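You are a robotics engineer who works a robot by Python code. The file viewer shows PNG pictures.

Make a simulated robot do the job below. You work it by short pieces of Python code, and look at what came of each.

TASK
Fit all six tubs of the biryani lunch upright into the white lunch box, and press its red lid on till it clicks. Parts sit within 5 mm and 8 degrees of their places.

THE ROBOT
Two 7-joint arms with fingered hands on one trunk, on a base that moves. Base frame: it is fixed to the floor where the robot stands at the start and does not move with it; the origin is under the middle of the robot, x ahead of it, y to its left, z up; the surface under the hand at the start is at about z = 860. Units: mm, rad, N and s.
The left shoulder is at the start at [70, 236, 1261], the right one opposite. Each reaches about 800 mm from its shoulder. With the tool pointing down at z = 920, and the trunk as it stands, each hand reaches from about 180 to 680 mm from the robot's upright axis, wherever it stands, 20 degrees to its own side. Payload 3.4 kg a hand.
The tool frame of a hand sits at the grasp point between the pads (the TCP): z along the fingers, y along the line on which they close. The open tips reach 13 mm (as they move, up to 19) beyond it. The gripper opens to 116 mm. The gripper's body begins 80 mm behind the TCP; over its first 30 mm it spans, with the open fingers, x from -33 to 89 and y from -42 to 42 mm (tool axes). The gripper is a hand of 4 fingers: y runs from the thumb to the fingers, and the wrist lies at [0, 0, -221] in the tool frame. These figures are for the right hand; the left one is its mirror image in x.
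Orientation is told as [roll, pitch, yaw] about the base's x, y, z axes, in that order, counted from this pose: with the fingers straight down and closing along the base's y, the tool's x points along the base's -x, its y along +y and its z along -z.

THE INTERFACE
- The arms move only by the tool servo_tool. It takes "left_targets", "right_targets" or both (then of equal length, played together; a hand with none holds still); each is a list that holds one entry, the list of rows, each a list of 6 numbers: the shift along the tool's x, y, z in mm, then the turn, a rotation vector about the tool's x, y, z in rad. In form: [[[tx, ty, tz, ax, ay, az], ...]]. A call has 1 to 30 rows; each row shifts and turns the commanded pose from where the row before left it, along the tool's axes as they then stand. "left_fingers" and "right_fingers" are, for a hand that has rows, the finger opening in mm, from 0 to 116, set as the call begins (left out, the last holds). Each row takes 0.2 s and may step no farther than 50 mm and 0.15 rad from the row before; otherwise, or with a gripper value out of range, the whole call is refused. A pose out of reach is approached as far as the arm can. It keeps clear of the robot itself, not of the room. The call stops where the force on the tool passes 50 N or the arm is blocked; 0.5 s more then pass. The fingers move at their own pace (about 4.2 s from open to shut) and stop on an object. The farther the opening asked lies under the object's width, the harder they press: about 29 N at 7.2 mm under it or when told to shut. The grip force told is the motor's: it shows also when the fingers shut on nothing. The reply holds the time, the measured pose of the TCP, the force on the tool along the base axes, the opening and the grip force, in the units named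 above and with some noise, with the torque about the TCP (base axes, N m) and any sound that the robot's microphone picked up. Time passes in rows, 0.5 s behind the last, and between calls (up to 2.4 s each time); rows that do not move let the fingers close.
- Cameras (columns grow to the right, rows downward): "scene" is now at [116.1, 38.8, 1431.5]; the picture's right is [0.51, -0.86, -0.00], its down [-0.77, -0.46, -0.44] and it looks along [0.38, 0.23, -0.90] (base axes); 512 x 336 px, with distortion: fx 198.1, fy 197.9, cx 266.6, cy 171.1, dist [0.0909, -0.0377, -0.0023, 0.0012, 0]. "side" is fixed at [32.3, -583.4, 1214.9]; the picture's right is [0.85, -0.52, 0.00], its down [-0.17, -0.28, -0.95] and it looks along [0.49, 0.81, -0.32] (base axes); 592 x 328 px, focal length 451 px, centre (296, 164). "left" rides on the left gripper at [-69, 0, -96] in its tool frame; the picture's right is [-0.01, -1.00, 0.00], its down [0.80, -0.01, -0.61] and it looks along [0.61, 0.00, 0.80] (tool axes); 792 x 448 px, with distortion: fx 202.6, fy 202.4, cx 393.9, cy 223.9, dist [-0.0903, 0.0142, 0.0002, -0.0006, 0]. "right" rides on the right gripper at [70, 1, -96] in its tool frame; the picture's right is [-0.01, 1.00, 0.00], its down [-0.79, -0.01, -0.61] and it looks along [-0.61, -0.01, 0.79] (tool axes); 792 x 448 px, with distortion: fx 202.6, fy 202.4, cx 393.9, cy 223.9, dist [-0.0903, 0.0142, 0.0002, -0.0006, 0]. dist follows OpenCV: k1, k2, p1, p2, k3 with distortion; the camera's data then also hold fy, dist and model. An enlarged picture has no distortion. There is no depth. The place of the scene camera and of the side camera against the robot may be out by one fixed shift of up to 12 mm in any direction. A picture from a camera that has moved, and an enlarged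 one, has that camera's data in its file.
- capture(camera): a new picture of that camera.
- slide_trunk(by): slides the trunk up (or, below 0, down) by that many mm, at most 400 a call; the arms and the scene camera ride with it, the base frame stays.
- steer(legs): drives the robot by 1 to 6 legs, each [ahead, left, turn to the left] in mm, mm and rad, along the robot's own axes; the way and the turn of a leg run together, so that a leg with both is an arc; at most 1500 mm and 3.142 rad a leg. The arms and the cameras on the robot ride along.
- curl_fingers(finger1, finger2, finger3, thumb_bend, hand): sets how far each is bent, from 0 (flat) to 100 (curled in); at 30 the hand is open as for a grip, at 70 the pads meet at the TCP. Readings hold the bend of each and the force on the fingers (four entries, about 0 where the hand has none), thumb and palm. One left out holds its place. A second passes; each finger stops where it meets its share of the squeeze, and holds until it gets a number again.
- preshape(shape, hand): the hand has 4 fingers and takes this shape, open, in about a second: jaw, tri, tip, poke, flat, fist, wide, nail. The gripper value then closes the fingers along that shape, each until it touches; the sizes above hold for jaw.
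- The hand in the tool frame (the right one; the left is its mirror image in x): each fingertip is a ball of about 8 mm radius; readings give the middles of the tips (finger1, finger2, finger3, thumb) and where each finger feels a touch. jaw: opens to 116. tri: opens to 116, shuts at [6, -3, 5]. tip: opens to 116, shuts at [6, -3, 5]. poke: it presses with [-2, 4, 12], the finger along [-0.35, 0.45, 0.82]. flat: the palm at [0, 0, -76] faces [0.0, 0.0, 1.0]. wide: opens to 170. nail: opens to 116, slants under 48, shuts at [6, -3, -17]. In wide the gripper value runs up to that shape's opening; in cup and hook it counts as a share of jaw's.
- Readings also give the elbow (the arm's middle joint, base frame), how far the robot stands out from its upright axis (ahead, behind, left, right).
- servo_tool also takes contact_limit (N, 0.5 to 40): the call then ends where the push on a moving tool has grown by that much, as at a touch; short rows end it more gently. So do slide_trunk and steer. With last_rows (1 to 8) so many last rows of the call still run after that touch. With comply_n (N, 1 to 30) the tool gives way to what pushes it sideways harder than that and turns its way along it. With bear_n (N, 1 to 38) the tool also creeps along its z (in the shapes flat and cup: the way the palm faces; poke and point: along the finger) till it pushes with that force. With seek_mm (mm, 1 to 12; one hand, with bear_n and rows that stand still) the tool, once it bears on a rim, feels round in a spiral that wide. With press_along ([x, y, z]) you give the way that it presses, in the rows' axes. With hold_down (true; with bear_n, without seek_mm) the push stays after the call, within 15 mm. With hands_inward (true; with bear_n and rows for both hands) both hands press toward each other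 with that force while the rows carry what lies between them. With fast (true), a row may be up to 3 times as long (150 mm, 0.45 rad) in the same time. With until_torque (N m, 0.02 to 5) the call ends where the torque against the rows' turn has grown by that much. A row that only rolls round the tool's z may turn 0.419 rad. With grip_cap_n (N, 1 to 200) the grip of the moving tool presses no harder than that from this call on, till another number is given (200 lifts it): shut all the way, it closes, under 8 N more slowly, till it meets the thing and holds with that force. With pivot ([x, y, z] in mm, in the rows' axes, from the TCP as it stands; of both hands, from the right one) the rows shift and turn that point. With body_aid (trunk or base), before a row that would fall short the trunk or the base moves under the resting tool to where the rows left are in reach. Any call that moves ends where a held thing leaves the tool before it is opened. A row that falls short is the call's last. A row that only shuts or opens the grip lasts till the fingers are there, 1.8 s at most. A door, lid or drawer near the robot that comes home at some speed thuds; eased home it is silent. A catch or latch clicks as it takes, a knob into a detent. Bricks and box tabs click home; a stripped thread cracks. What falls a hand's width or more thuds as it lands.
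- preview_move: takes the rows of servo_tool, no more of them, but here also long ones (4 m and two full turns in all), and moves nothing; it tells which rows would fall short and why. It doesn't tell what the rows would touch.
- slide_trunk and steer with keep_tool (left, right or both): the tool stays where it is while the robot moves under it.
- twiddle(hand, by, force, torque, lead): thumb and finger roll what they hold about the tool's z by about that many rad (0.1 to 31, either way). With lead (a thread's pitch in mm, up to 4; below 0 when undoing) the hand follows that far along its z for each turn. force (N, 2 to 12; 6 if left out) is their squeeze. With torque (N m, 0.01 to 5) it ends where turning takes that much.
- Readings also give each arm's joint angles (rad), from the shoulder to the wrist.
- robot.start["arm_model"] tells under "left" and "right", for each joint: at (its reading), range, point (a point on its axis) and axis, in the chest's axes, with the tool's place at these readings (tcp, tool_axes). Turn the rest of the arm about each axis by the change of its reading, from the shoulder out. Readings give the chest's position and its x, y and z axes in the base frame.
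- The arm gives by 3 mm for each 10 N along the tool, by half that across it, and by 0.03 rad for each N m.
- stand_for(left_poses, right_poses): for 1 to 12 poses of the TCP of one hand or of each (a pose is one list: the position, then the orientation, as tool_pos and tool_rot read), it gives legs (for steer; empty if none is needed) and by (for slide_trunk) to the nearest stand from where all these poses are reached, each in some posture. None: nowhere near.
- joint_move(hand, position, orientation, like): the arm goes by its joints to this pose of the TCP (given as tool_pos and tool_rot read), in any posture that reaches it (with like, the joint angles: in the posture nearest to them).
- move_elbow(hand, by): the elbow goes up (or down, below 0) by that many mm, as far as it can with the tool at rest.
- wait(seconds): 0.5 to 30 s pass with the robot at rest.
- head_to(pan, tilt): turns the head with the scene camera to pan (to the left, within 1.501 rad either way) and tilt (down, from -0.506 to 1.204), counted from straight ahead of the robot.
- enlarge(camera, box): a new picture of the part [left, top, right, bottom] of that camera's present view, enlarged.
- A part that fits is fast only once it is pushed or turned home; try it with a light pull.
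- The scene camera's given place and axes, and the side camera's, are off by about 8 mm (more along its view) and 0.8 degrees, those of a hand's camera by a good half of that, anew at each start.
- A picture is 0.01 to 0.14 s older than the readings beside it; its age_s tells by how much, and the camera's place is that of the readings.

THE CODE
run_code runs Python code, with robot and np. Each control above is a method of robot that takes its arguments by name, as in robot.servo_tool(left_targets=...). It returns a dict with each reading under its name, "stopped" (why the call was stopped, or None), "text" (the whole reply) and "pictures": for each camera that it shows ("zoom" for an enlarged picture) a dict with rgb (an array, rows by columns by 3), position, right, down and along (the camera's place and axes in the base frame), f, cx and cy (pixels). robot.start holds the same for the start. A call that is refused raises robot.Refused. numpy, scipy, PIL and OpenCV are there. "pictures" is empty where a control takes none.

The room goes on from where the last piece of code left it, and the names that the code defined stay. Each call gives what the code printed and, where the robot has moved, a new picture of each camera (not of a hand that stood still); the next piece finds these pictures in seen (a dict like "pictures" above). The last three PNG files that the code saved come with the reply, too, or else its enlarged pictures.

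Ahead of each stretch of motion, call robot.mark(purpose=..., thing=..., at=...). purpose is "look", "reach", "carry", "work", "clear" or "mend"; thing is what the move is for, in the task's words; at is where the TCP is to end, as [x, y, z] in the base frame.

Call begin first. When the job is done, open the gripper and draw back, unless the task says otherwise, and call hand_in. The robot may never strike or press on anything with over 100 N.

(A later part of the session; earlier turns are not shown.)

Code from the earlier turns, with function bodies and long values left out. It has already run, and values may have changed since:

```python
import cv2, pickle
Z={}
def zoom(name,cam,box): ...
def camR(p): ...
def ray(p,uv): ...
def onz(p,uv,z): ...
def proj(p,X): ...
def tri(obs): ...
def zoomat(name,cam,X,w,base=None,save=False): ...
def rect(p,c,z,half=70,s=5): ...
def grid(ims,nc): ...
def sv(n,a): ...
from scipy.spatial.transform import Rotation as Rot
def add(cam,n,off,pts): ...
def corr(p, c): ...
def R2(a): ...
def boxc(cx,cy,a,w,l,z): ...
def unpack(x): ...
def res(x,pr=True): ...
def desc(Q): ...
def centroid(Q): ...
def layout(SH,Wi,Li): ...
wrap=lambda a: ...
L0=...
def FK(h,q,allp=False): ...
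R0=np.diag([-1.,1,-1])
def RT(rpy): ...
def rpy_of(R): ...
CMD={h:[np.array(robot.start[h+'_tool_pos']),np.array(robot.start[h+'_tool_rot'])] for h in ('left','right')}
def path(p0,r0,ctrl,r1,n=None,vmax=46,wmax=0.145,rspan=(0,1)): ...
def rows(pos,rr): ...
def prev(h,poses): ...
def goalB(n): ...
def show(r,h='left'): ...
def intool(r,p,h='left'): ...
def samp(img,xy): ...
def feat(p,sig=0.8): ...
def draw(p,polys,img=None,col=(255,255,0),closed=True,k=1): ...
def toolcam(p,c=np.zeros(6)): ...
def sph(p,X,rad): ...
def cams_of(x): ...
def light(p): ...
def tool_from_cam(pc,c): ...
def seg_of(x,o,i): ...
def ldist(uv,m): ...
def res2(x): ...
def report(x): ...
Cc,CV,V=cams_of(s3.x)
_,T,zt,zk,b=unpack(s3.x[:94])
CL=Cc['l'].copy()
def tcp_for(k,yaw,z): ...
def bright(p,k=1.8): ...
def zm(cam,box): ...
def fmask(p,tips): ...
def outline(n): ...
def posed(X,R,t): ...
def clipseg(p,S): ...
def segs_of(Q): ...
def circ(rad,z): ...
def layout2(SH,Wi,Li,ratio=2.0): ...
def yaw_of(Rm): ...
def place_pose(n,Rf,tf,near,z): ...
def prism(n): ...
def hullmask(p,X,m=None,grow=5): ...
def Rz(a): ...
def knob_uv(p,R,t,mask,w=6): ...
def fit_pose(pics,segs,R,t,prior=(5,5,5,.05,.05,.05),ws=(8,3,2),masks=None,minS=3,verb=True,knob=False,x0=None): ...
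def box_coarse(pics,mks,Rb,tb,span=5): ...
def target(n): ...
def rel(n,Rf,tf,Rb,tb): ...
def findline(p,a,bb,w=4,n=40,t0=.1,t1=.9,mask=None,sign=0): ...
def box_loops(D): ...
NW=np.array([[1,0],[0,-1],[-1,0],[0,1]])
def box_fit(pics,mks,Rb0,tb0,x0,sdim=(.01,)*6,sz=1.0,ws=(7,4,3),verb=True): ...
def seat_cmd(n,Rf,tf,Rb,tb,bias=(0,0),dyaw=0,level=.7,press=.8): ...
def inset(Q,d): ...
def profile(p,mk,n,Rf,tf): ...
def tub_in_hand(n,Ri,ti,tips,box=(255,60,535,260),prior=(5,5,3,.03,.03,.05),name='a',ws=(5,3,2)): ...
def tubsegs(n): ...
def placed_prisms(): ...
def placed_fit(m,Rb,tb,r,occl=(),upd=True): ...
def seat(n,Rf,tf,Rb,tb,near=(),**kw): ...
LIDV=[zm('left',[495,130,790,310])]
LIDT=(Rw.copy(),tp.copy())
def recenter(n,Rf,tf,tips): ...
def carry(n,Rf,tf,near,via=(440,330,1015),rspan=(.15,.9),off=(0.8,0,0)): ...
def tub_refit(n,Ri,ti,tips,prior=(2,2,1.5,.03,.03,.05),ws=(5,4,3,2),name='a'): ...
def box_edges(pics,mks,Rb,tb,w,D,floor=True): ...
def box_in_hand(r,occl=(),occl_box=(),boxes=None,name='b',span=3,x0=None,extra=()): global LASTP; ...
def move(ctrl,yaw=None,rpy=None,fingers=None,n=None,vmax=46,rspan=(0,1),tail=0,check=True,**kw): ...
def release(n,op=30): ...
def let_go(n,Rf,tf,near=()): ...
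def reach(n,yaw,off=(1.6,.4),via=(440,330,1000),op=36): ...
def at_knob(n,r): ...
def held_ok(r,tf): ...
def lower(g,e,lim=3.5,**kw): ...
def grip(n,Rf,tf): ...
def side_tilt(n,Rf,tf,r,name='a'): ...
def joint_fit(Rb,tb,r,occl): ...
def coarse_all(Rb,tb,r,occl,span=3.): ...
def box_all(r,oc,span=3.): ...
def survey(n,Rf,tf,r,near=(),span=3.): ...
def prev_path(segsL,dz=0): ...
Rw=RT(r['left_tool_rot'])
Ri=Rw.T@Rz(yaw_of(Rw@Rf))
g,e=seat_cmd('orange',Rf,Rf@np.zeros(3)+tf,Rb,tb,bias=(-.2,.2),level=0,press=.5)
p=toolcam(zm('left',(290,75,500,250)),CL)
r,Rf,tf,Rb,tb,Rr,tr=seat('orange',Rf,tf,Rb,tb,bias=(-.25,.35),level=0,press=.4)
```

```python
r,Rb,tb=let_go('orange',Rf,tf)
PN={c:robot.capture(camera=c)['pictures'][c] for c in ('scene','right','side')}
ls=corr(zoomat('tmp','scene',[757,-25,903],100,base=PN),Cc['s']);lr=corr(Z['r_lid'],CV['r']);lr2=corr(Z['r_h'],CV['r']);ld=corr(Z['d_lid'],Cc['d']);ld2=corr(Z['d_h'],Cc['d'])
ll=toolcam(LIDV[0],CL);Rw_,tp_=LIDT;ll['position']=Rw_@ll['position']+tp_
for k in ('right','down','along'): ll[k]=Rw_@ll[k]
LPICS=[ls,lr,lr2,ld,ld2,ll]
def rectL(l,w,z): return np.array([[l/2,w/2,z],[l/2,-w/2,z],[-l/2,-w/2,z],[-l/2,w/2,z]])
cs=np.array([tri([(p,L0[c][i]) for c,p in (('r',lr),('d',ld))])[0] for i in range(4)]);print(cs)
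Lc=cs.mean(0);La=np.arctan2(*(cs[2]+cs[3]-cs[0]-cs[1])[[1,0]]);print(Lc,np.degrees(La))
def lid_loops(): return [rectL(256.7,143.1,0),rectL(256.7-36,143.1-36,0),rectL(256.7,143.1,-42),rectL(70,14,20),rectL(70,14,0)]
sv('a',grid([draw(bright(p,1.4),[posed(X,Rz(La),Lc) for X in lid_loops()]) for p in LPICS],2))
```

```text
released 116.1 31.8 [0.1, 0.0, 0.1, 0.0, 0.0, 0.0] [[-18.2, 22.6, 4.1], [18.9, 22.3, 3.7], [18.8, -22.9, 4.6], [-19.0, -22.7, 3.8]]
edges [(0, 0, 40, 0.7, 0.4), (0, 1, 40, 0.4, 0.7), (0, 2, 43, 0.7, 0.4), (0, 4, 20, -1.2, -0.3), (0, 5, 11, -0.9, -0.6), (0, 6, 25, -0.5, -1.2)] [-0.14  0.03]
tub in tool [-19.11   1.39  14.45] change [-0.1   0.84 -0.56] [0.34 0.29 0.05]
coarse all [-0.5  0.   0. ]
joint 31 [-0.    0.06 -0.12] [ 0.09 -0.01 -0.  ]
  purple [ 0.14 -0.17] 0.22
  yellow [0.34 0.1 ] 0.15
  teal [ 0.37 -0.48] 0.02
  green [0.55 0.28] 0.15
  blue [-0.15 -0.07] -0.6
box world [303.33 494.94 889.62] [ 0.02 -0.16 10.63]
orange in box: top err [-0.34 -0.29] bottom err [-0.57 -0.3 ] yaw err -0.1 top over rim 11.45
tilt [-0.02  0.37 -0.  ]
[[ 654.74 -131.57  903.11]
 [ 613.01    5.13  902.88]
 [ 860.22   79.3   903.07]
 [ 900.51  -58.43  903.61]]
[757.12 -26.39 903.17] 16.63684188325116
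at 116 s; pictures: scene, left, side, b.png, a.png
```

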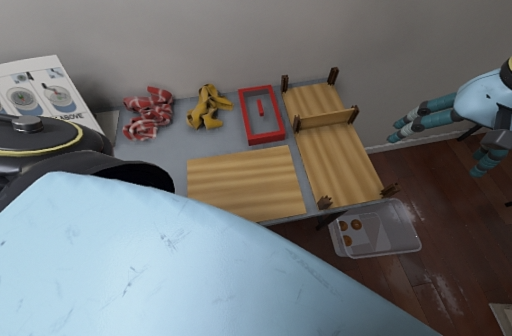

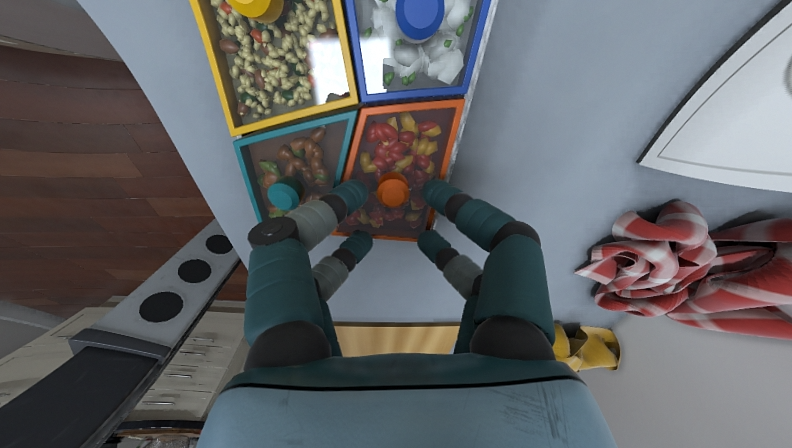

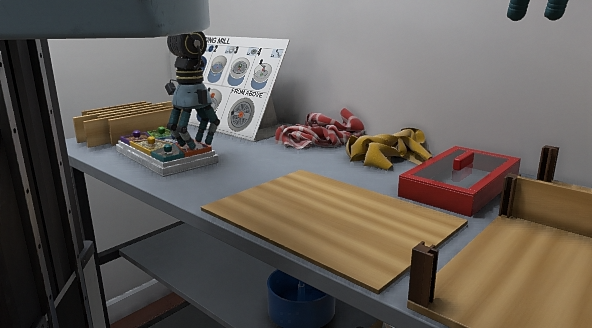

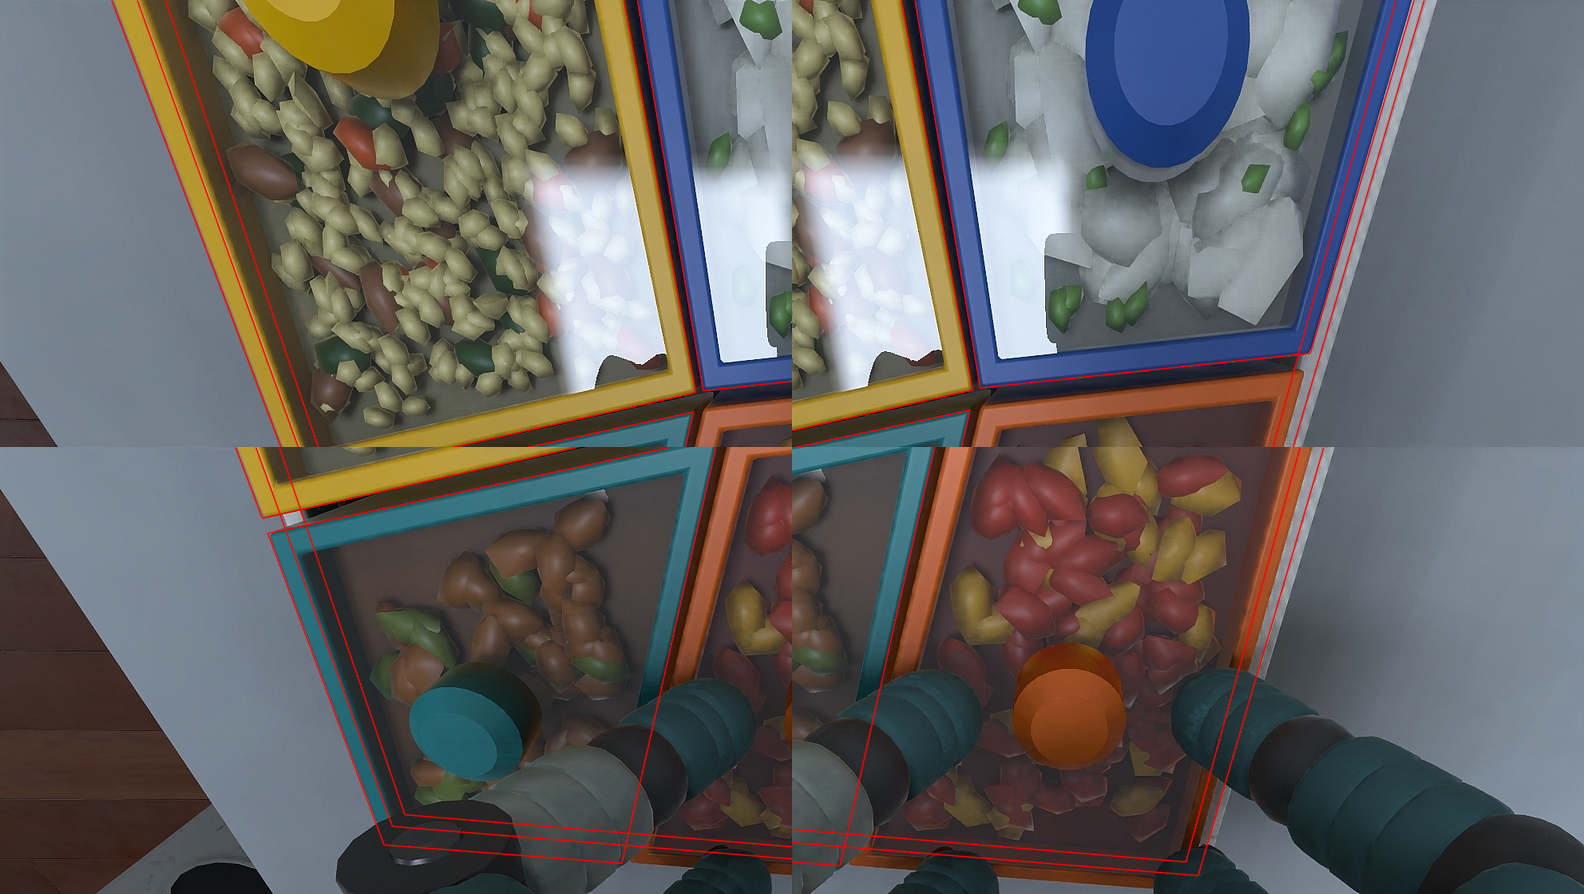

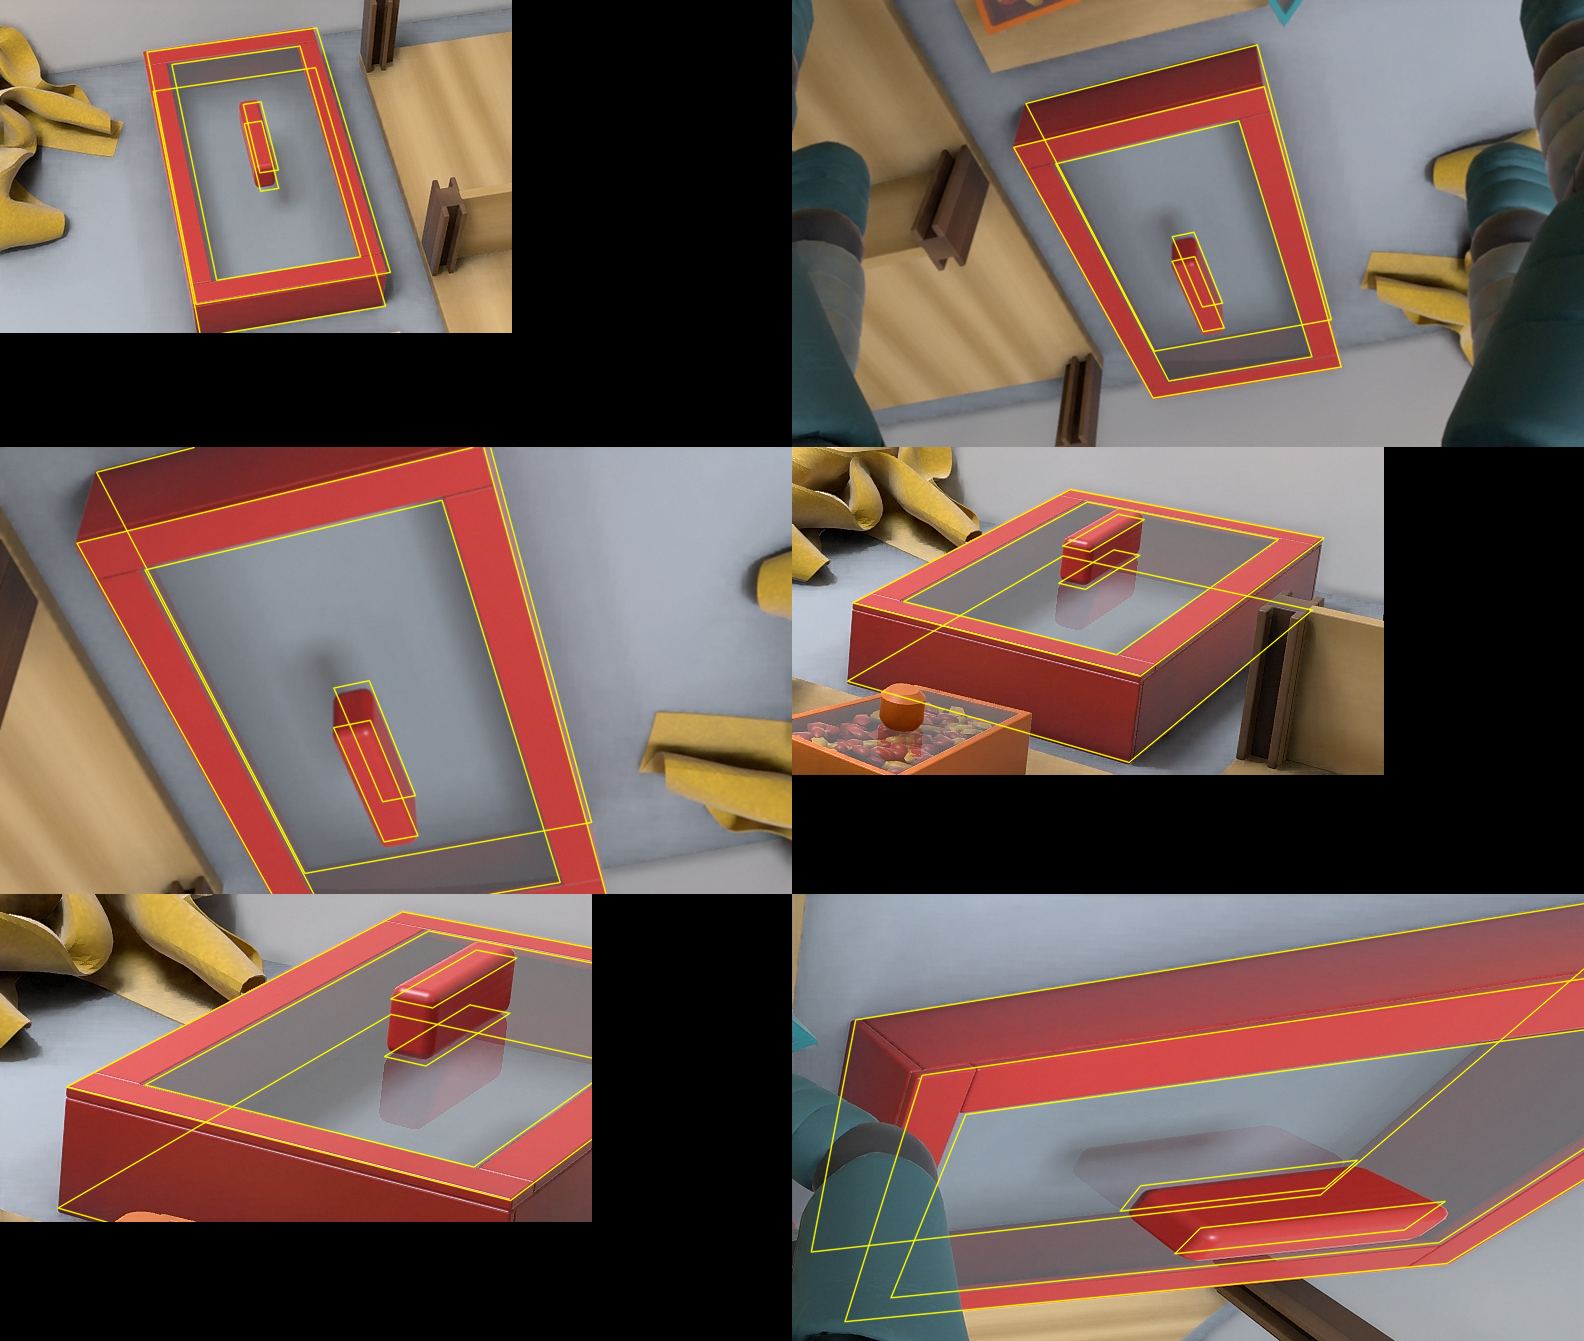

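```python
c0=CMD['left'][0]
robot.mark(purpose='clear',thing='orange tub',at=(c0+[0,0,45]).tolist())
r=move([c0+[0,0,45]],n=3);assert not r['stopped']
g=np.r_[Lc[:2]+[2.5,2],Lc[2]+21]
robot.mark(purpose='reach',thing='red lid',at=g.tolist())
r=robot.preshape(shape='jaw',hand='left');print(r['left_gripper_width'],r['left_shape'],r['t'])
Rb,tb=box_all(r,[])
sv('c',cv2.resize(bright(zoomat('tmp','side',[303,480,895],125),1.4)['rgb'],None,fx=2,fy=2))
r=move([(450,350,990),(620,140,1000),g+[0,0,65],g+[0,0,30],g],yaw=np.degrees(La),rspan=(0,.85),fingers=36,tail=2)
```

```text
rows 3 aim [353.39 411.42 961.83] [ -0.01  -0.01 107.92]
stopped: None
t 117.2
left_tool_pos [353.6, 409.4, 960.5]
left_tool_rot [-0.002, -0.001, 1.874]
left_wrist_force [-0.1, 0.3, -1.0]
left_wrist_torque [-0.01, 0.03, -0.04]
left_gripper_width 31.7
left_grasp_force 0.0
left_finger forces [0.1, 0.1, 0.0, 0.0, 0.0, 0.0]
left_fingertips [[-18.2, 22.6, 4.1], [18.9, 22.3, 3.7], [18.8, -22.9, 4.6], [-19.0, -22.7, 3.8]]
left_joint angles [0.92, 2.381, -2.049, 1.97, -1.349, 0.553, 0.087]
left_elbow [193.8, 348.8, 1438.3]
chest position [83.0, -87.9, 1339.2]
> left joints allow a turn about the tool's z of: [3.142, -4.887]
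114.5 jaw 118.1
coarse all [0.5 0.5 0. ]
joint 58 [-0.   -0.01  0.03] [0.   0.01 0.  ]
  purple [ 0.14 -0.17] 0.22
  yellow [0.24 0.1 ] 0.22
  teal [ 0.34 -0.4 ] -0.19
  green [0.55 0.28] 0.15
  blue [-0.21 -0.02] -0.65
  orange [-0.19 -0.42] 0.04
box world [303.2  493.96 889.44] [-0.07  0.01 10.63]
rows 23 aim [759.62 -24.39 924.17] [ 0.    0.   16.64]
stopped: None
t 123.7
left_tool_pos [758.7, -26.7, 923.6]
left_tool_rot [0.001, -0.004, 0.292]
left_wrist_force [0.7, 0.8, -0.2]
left_wrist_torque [0.03, -0.01, 0.02]
left_gripper_width 36.7
left_grasp_force 0.1
left_finger forces [0.0, 0.0, 0.1, 0.0, 0.1, 0.0]
left_fingertips [[-19.2, 26.2, 4.5], [18.7, 26.1, 4.9], [19.4, -26.1, 4.3], [-19.3, -26.4, 3.7]]
left_joint angles [1.115, 0.585, -1.316, 0.757, -1.833, 1.29, -0.675]
left_elbow [502.4, 117.7, 1238.8]
chest position [84.2, -91.9, 1338.5]
> left joints allow a turn about the tool's z of: [2.269, -3.665]
at 124 s; pictures: scene, left, side, b.png, c.png
```

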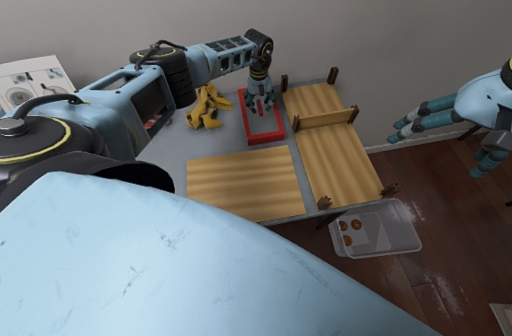

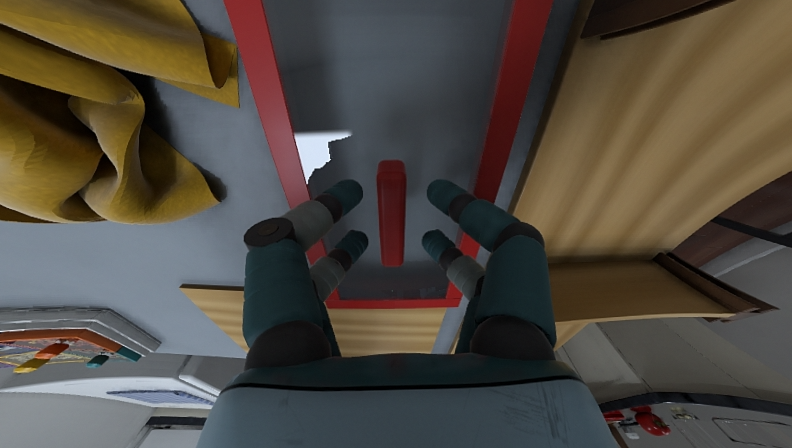

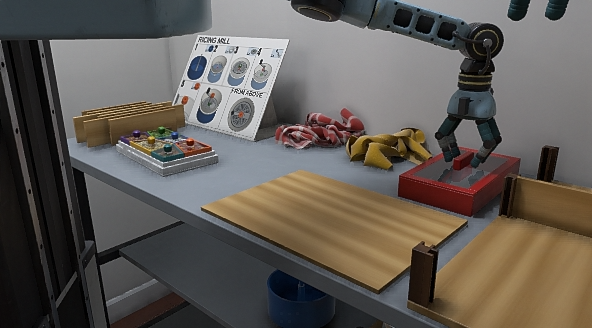

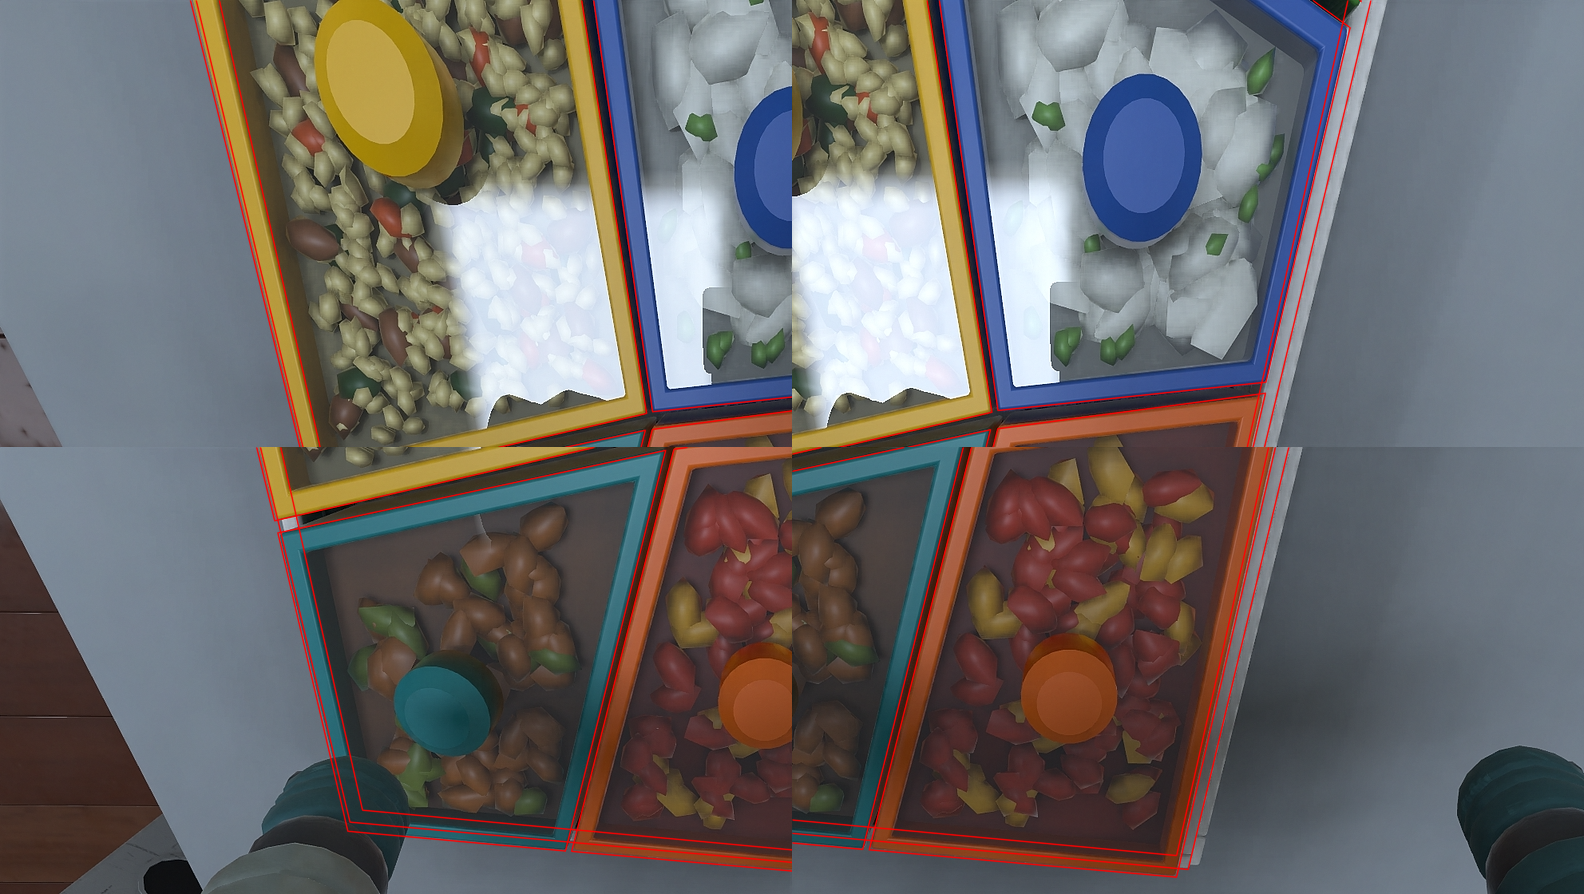

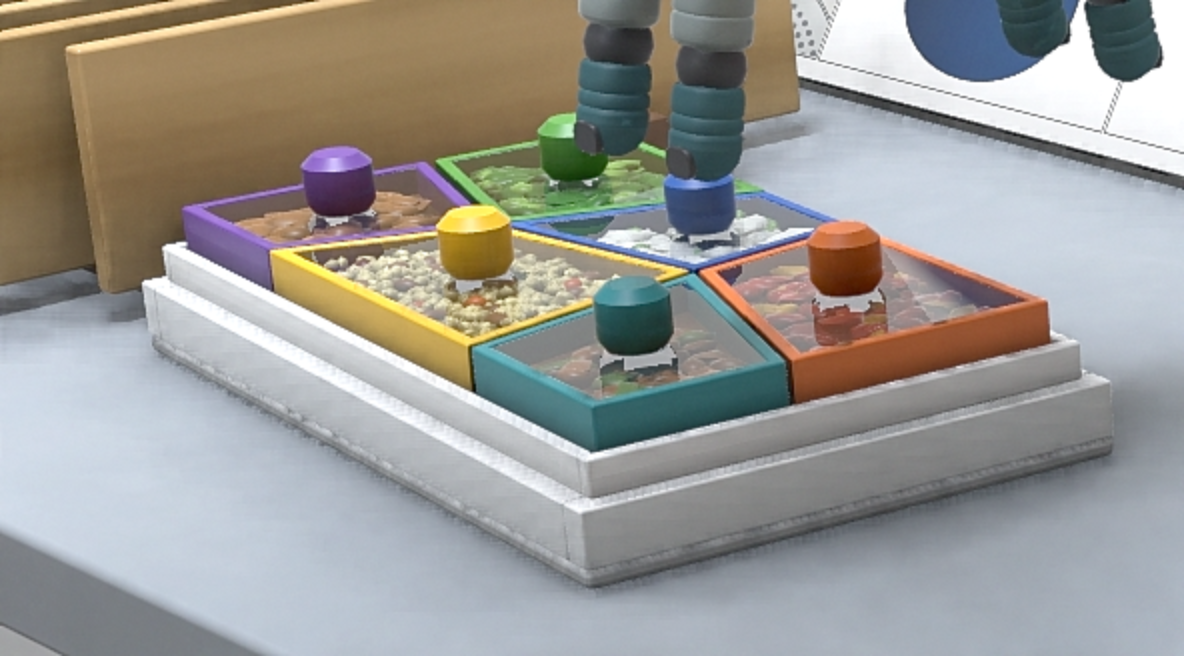

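```python
LL,LW,LH=256.7,143.1,42.
def lidsegs(): return segs_of(rectL(LL-.3,LW-.3,-.15))+segs_of(rectL(LL-36,LW-36,-.5))
LBOX=[[200,0,400,130],[400,0,600,130],[270,110,530,256],[310,230,480,325]]
def lid_in_hand(Ri,ti,tips,prior=(4,4,2,.002,.002,.02),ws=(16,8,4,3),name='a'):
    pics=[toolcam(zm('left',q),CL) for q in LBOX]
    mks=[hullmask(p,posed(np.r_[rectL(72,16,25),rectL(72,16,0)],Ri,ti),fmask(p,tips)) for p in pics]
    Rl,tl=fit_pose(pics,lidsegs(),Ri,ti,prior=prior,masks=mks,ws=ws,minS=8)
    print('lid in tool',tl,'change',tl-ti,np.degrees(Rot.from_matrix(Rl@Ri.T).as_rotvec()),'axes',np.degrees(Rot.from_matrix(R0@Rl).as_rotvec()))
    if name: sv(name,grid([draw(bright(p,1.4),[c for c in [clipseg(p,posed(s,Rl,tl)) for s in lidsegs()+segs_of(rectL(70,14,21))] if c is not None]) for p in pics],2))
    return Rl,tl
Rw=RT(r['left_tool_rot']);pf=robot.capture(camera='left')['pictures']['left'];tp,Rw2=tool_from_cam(corr(pf,CL),CL);print(tp);tp=(tp+r['left_tool_pos'])/2;Rw=Rot.from_matrix([Rw,Rw2]).mean().as_matrix()
Rl,tl=lid_in_hand(Rw.T@Rz(La),Rw.T@(Lc-tp),r['left_fingertips'])
```

```text
[756.76 -27.19 925.31]
edges [(0, 3, 31, 0.1, 0.0), (1, 1, 21, -0.0, 0.1), (2, 1, 35, 0.0, -0.2), (2, 3, 31, -0.0, 0.1), (3, 1, 44, -0.7, -0.4), (3, 5, 10, 0.8, 0.5), (3, 6, 17, 0.3, -0.3)] 
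lid in tool [ 3.98  2.14 21.08] change [ 3.5   1.46 -0.2 ] [-0.    0.04 -0.18] axes [-0.04  0.19  0.03]
at 124 s; pictures: a.png
```

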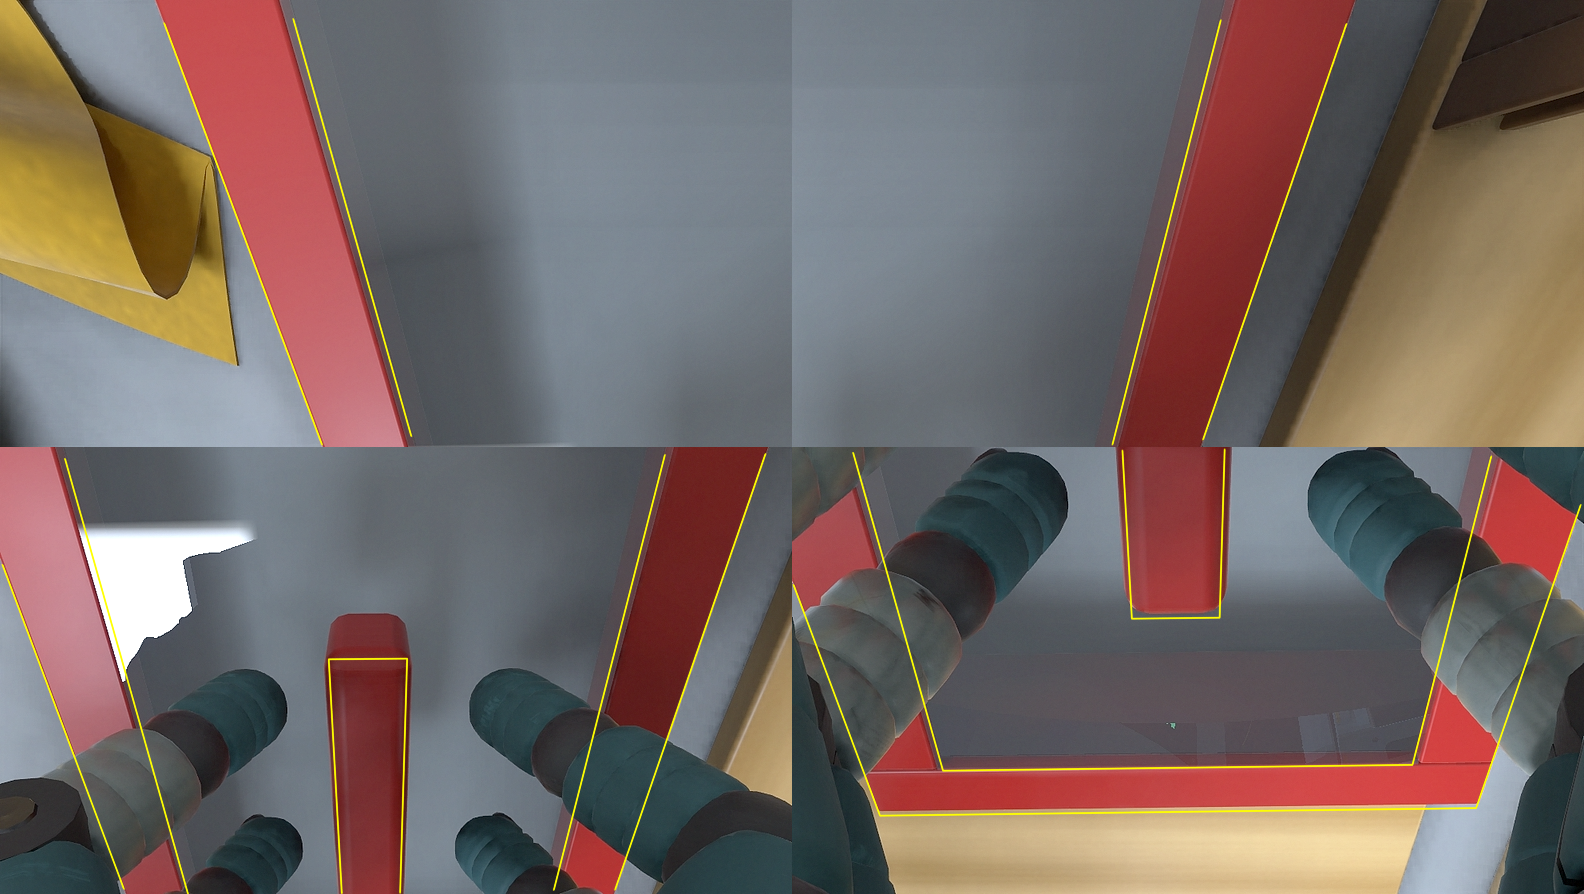

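```python
def prof(p,mk,seg,nrm,R,t,ds,thr=2):
    S_=clipseg(p,posed(seg,R,t))
    if S_ is None: return None
    X=S_[0]+np.linspace(.05,.95,120)[:,None]*(S_[1]-S_[0]);uv=proj(p,X);H,W=mk.shape;ok=~mk[np.clip(uv[:,1],0,H-1).astype(int),np.clip(uv[:,0],0,W-1).astype(int)]
    if ok.sum()<10: return None
    v=np.array([samp(feat(p),proj(p,X[ok]+d*(R@nrm))).mean(0) for d in ds]);g_=np.linalg.norm(v[4:]-v[:-4],axis=1)
    return [(round(float(ds[j+2]),1),round(float(g_[j]))) for j in range(1,len(g_)-1) if g_[j]>=max(g_[max(j-3,0):j+4].max(),thr)]
pics=[toolcam(zm('left',q),CL) for q in LBOX];mks=[fmask(p,r['left_fingertips']) for p in pics];tl2=tl-[2.7,0,0];ds=np.arange(-4,21,.1)
for k,j in ((0,3),(1,1),(3,2)):
    nrm=-np.r_[NW[j],0.]
    print(k,j,'top',prof(pics[k],mks[k],segs_of(rectL(LL,LW,0))[j],nrm,Rl,tl2,ds))
    print(k,j,'bottom',prof(pics[k],mks[k],segs_of(rectL(LL,LW,-LH))[j],nrm,Rl,tl2,np.arange(0,10,.1),thr=.8))
```

```text
0 3 top [(-2.9, 2), (-2.2, 3), (0.2, 57), (16.3, 45), (17.1, 38), (18.4, 6)]
0 3 bottom [(4.4, 4)]
1 1 top [(0.2, 38), (16.1, 14), (17.0, 24), (18.4, 12)]
1 1 bottom [(4.2, 6)]
3 2 top [(-0.3, 36), (15.2, 7), (16.0, 17)]
3 2 bottom [(5.0, 2)]
at 124 s; pictures: 418_zoom.png, 419_zoom.png, 420_zoom.png
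```

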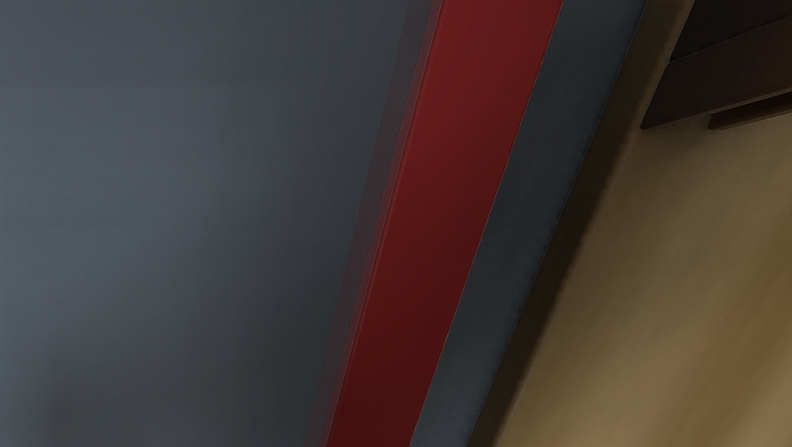

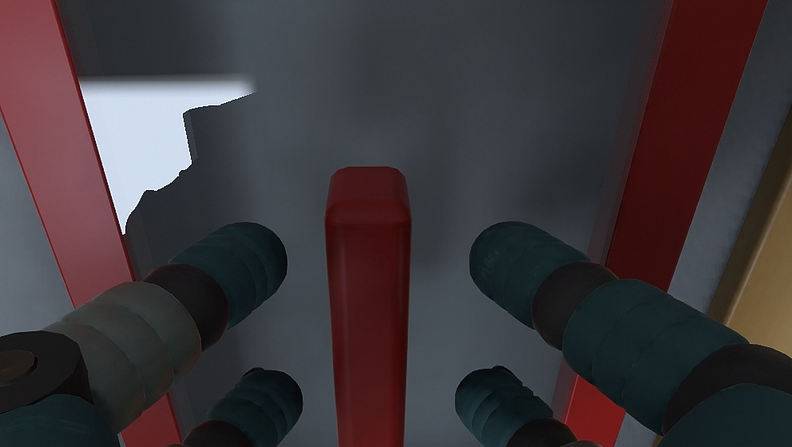

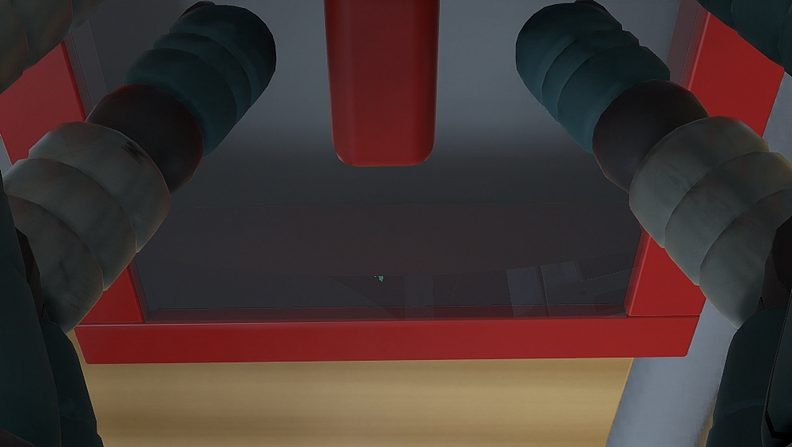

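```python
LH=42.6
def lidsegs(): return segs_of(rectL(LL-.3,LW-.3,-.1))+segs_of(rectL(LL-32,LW-32,-.2))
Rl,tl=lid_in_hand(Rl,tl2,r['left_fingertips'],ws=(3,2.5,2),name=None)
d=tl-[0,0.2,14.9];g=CMD['left'][0]+RT(CMD['left'][1])@d
robot.mark(purpose='reach',thing='red lid',at=g.tolist())
r=move([g],n=1,tail=9,fingers=0,grip_cap_n=26)
Rl,tl=lid_in_hand(Rl,tl-d,r['left_fingertips'],prior=(3,3,1.5,.003,.003,.02),ws=(9,5,3,2))
```

```text
edges [(0, 3, 31, -0.5, -0.3), (0, 7, 20, 0.3, 0.7), (1, 1, 21, -0.3, 0.3), (2, 1, 34, 0.5, -0.7), (2, 3, 32, -0.5, -0.5), (2, 7, 39, 0.0, 0.3), (3, 1, 40, -0.4, 0.1), (3, 2, 38, -0.6, -0.3), (3, 5, 18, 0.3, 0.3), (3, 6, 16, 0.3, 0.5), (3, 7, 13, 0.6, 0.1)] 
lid in tool [ 1.98  2.04 21.21] change [ 0.7  -0.1   0.13] [-0.   -0.01 -0.03] axes [-0.04  0.17  0.06]
rows 10 aim [757.19 -23.19 917.86] [ 0.    0.   16.64]
stopped: None
t 125.8
left_tool_pos [756.5, -25.5, 919.3]
left_tool_rot [0.001, -0.002, 0.292]
left_wrist_force [-0.5, -0.1, 0.0]
left_wrist_torque [0.01, 0.03, 0.01]
left_gripper_width 14.3
left_grasp_force 26.2
left_finger forces [24.0, 23.2, 22.8, 0.0, 24.5, 0.0]
left_fingertips [[-18.7, 11.6, 3.6], [19.9, 11.3, 3.7], [19.1, -14.5, 4.6], [-18.7, -13.6, 2.8]]
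left_joint angles [1.103, 0.59, -1.319, 0.764, -1.833, 1.279, -0.672]
left_elbow [498.9, 119.2, 1236.5]
chest position [84.3, -91.8, 1338.5]
> left joints allow a turn about the tool's z of: [2.269, -3.665]
edges [(0, 3, 31, -0.5, -1.5), (0, 7, 20, 0.5, 0.8), (1, 5, 14, 0.2, 0.0), (2, 3, 31, -0.0, -0.5), (2, 5, 21, 0.0, 0.0), (2, 7, 39, 0.7, 0.7), (3, 2, 34, -1.1, 0.0), (3, 6, 16, -0.1, 1.0)] 
lid in tool [ 1.   -0.68 15.24] change [ 1.   -0.88  0.34] [ 0.29  0.03 -0.1 ] axes [-0.33  0.2   0.16]
at 126 s; pictures: scene, left, side, a.png
```

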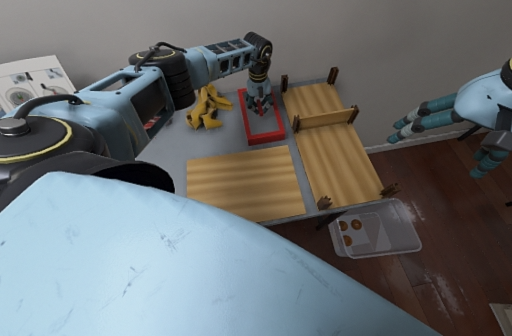

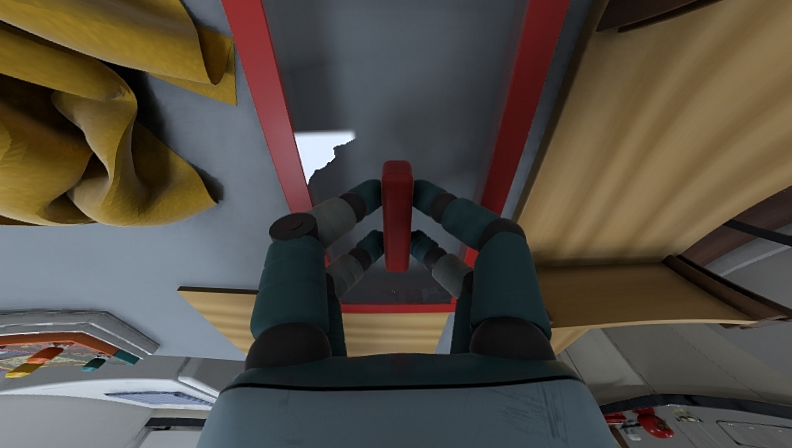

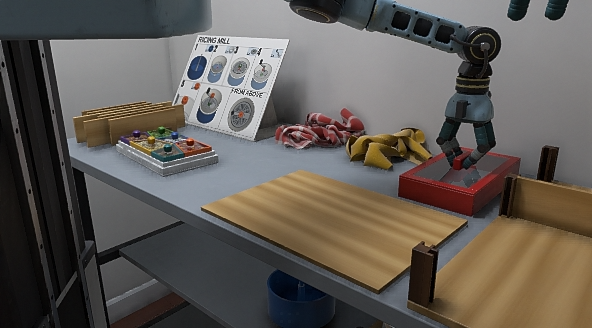

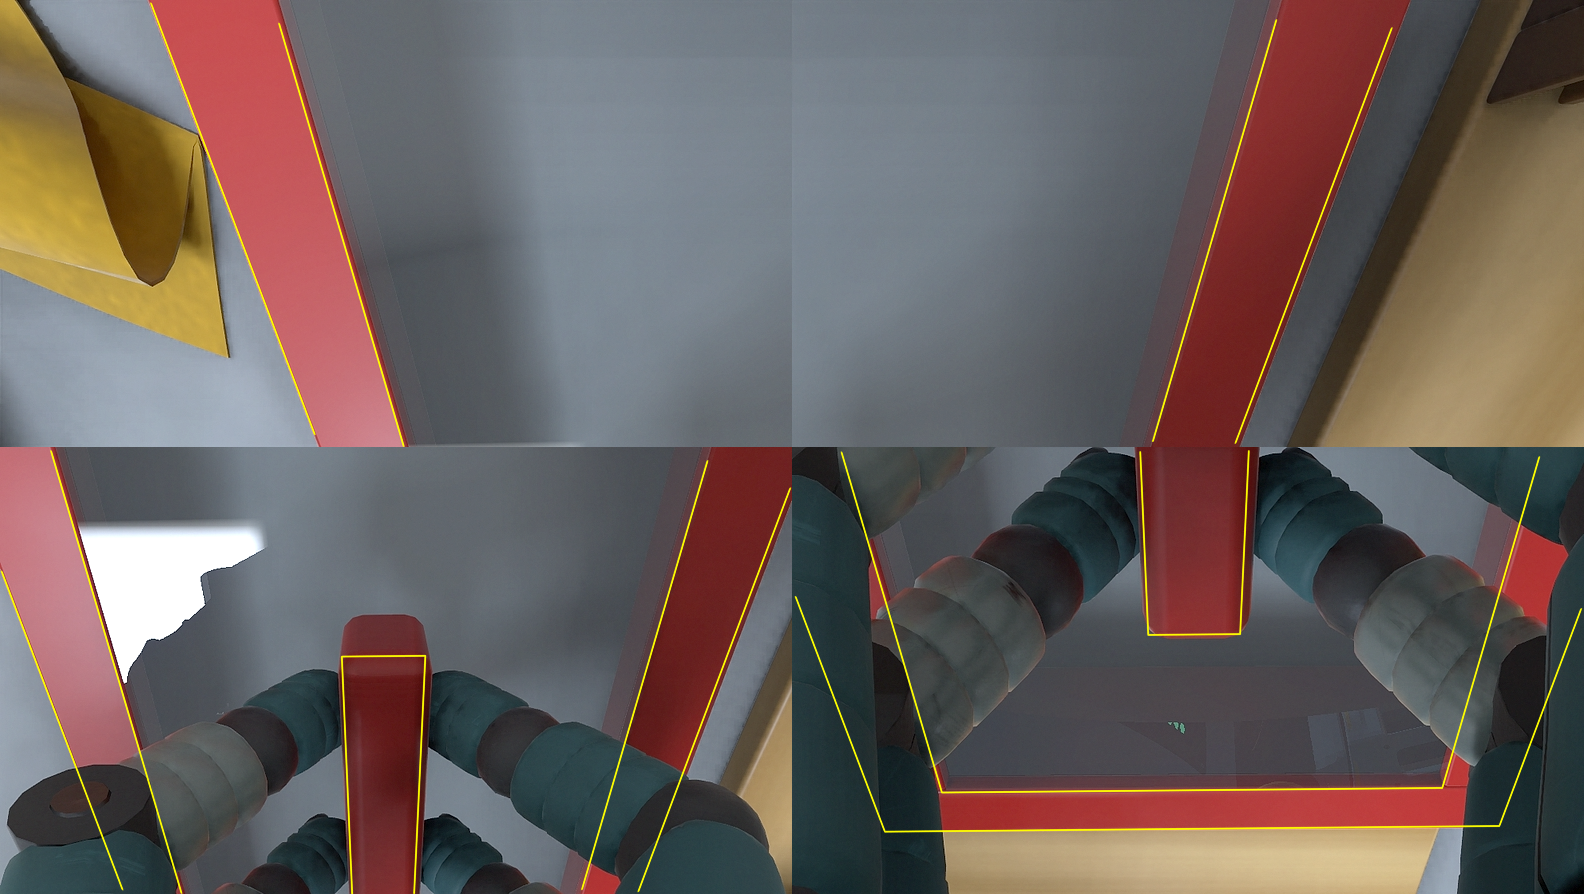

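```python
def lid_in_hand(Ri,ti,tips,prior=(4,4,2,.002,.002,.02),name='a'):
    pics=[toolcam(zm('left',q),CL) for q in LBOX]
    mks=[hullmask(p,posed(np.r_[rectL(72,16,25),rectL(72,16,0)],Ri,ti),fmask(p,tips)) for p in pics]
    R1,t1=fit_pose(pics,lidsegs()[:4],Ri,ti,prior=prior,masks=mks,ws=(22,8,3),minS=12,verb=False)
    Rl,tl=fit_pose(pics,lidsegs(),Ri,ti,prior=prior,masks=mks,ws=(2.5,2),minS=8,x0=np.r_[t1-ti,Rot.from_matrix(R1@Ri.T).as_rotvec()])
    print('lid in tool',tl,'change',tl-ti,np.degrees(Rot.from_matrix(Rl@Ri.T).as_rotvec()),'axes',np.degrees(Rot.from_matrix(R0@Rl).as_rotvec()))
    if name: sv(name,grid([draw(bright(p,1.2),[c for c in [clipseg(p,posed(s,Rl,tl)) for s in lidsegs()+segs_of(rectL(70,14,21))] if c is not None]) for p in pics],2))
    return Rl,tl
Rw=RT(r['left_tool_rot']);Rl,tl=lid_in_hand(Rw.T@Rz(La),np.array([0,0,14.9]),r['left_fingertips'],name=None);RlG,tlG=Rl.copy(),tl.copy()
b[:3]=(303.2,494.6,np.radians(10.63))
yw=b[2]+np.pi/2-yaw_of(R0@Rl)+np.radians(.35)
g=np.r_[b[:2]-(RT([0,0,yw])@tl)[:2]+[.3,.9],956.5];c0=CMD['left'][0]
ctrl=[c0+[-3,-1,45],c0+[-15,-4,88],(610,90,1008),(470,320,1008),g+[0,0,50],g+[0,0,24],g]
pos,rr=path(*CMD['left'],ctrl,[0,0,yw],vmax=46,rspan=(.22,.84));print(len(pos))
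u=np.linspace(0,1,20)[:,None];O=np.concatenate([s[0]+u*(s[1]-s[0]) for s in segs_of(rectL(LL,LW,0))]);sign=np.array([550,504])+np.linspace(0,1,30)[:,None]*np.array([-96,310])
print('sign gap',min(np.linalg.norm(posed(O,Rz(e[2]),q)[:,None,:2]-sign,axis=2).min() for q,e in zip(pos,rr)));print(np.c_[pos,np.degrees(rr[:,2])][-8:])
robot.mark(purpose='carry',thing='red lid',at=[g[0],g[1],937])
r=move(ctrl,yaw=np.degrees(yw),rspan=(.22,.84),tail=min(2,31-len(pos)))
Rl,tl=lid_in_hand(Rl,tl,r['left_fingertips'],prior=(1,1,1,.01,.01,.01))
```

```text
edges [(0, 3, 32, -0.3, -0.6), (0, 7, 19, 0.3, 0.3), (1, 1, 22, 0.2, 0.3), (2, 1, 36, 0.1, -0.6), (2, 3, 31, -0.0, -0.1), (2, 7, 39, 0.3, 0.3), (3, 2, 36, -0.9, 0.2), (3, 6, 17, -0.3, 1.0)] 
lid in tool [-0.24 -1.13 14.44] change [-0.24 -1.13 -0.46] [ 0.31  0.05 -0.26] axes [-0.36  0.16  0.17]
26
sign gap 50.522020740551135
[[ 378.51  415.58 1007.15   88.04]
 [ 351.    444.33 1006.19   94.21]
 [ 327.76  468.6  1004.09   99.15]
 [ 308.96  488.24  999.8   100.81]
 [ 302.44  495.06  984.05  100.81]
 [ 302.44  495.06  968.75  100.81]
 [ 302.44  495.06  959.56  100.81]
 [ 302.44  495.06  956.5   100.81]]
rows 27 aim [302.44 495.06 956.5 ] [  0.     0.   100.81]
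stopped: None
t 131.8
left_tool_pos [301.7, 494.9, 955.5]
left_tool_rot [-0.003, 0.0, 1.758]
left_wrist_force [0.1, 0.1, -1.2]
left_wrist_torque [-0.01, 0.02, 0.03]
left_gripper_width 14.4
left_grasp_force 25.8
left_finger forces [24.2, 23.2, 23.2, 0.0, 24.3, 0.0]
left_fingertips [[-18.7, 11.6, 3.6], [19.9, 11.3, 3.7], [19.1, -14.5, 4.6], [-18.7, -13.6, 2.8]]
left_joint angles [0.972, 2.358, -2.22, 1.651, -0.892, 0.56, -0.625]
left_elbow [193.8, 347.0, 1424.0]
chest position [82.5, -89.1, 1338.0]
> left joints allow a turn about the tool's z of: [2.443, -4.887]
edges [(0, 3, 47, -0.8, -1.1), (0, 7, 33, 0.8, 0.6), (1, 1, 44, 0.2, 0.2), (2, 1, 44, -0.0, -0.1), (2, 3, 45, -0.3, -0.6), (2, 7, 35, 1.1, 0.8), (3, 2, 44, -0.1, 0.7), (3, 6, 24, -0.7, 0.1)] 
lid in tool [ 0.22 -1.26 14.46] change [ 0.46 -0.13  0.03] [ 0.91 -0.12  0.1 ] axes [-1.28  0.05  0.07]
at 132 s; pictures: scene, left, side, a.png
```

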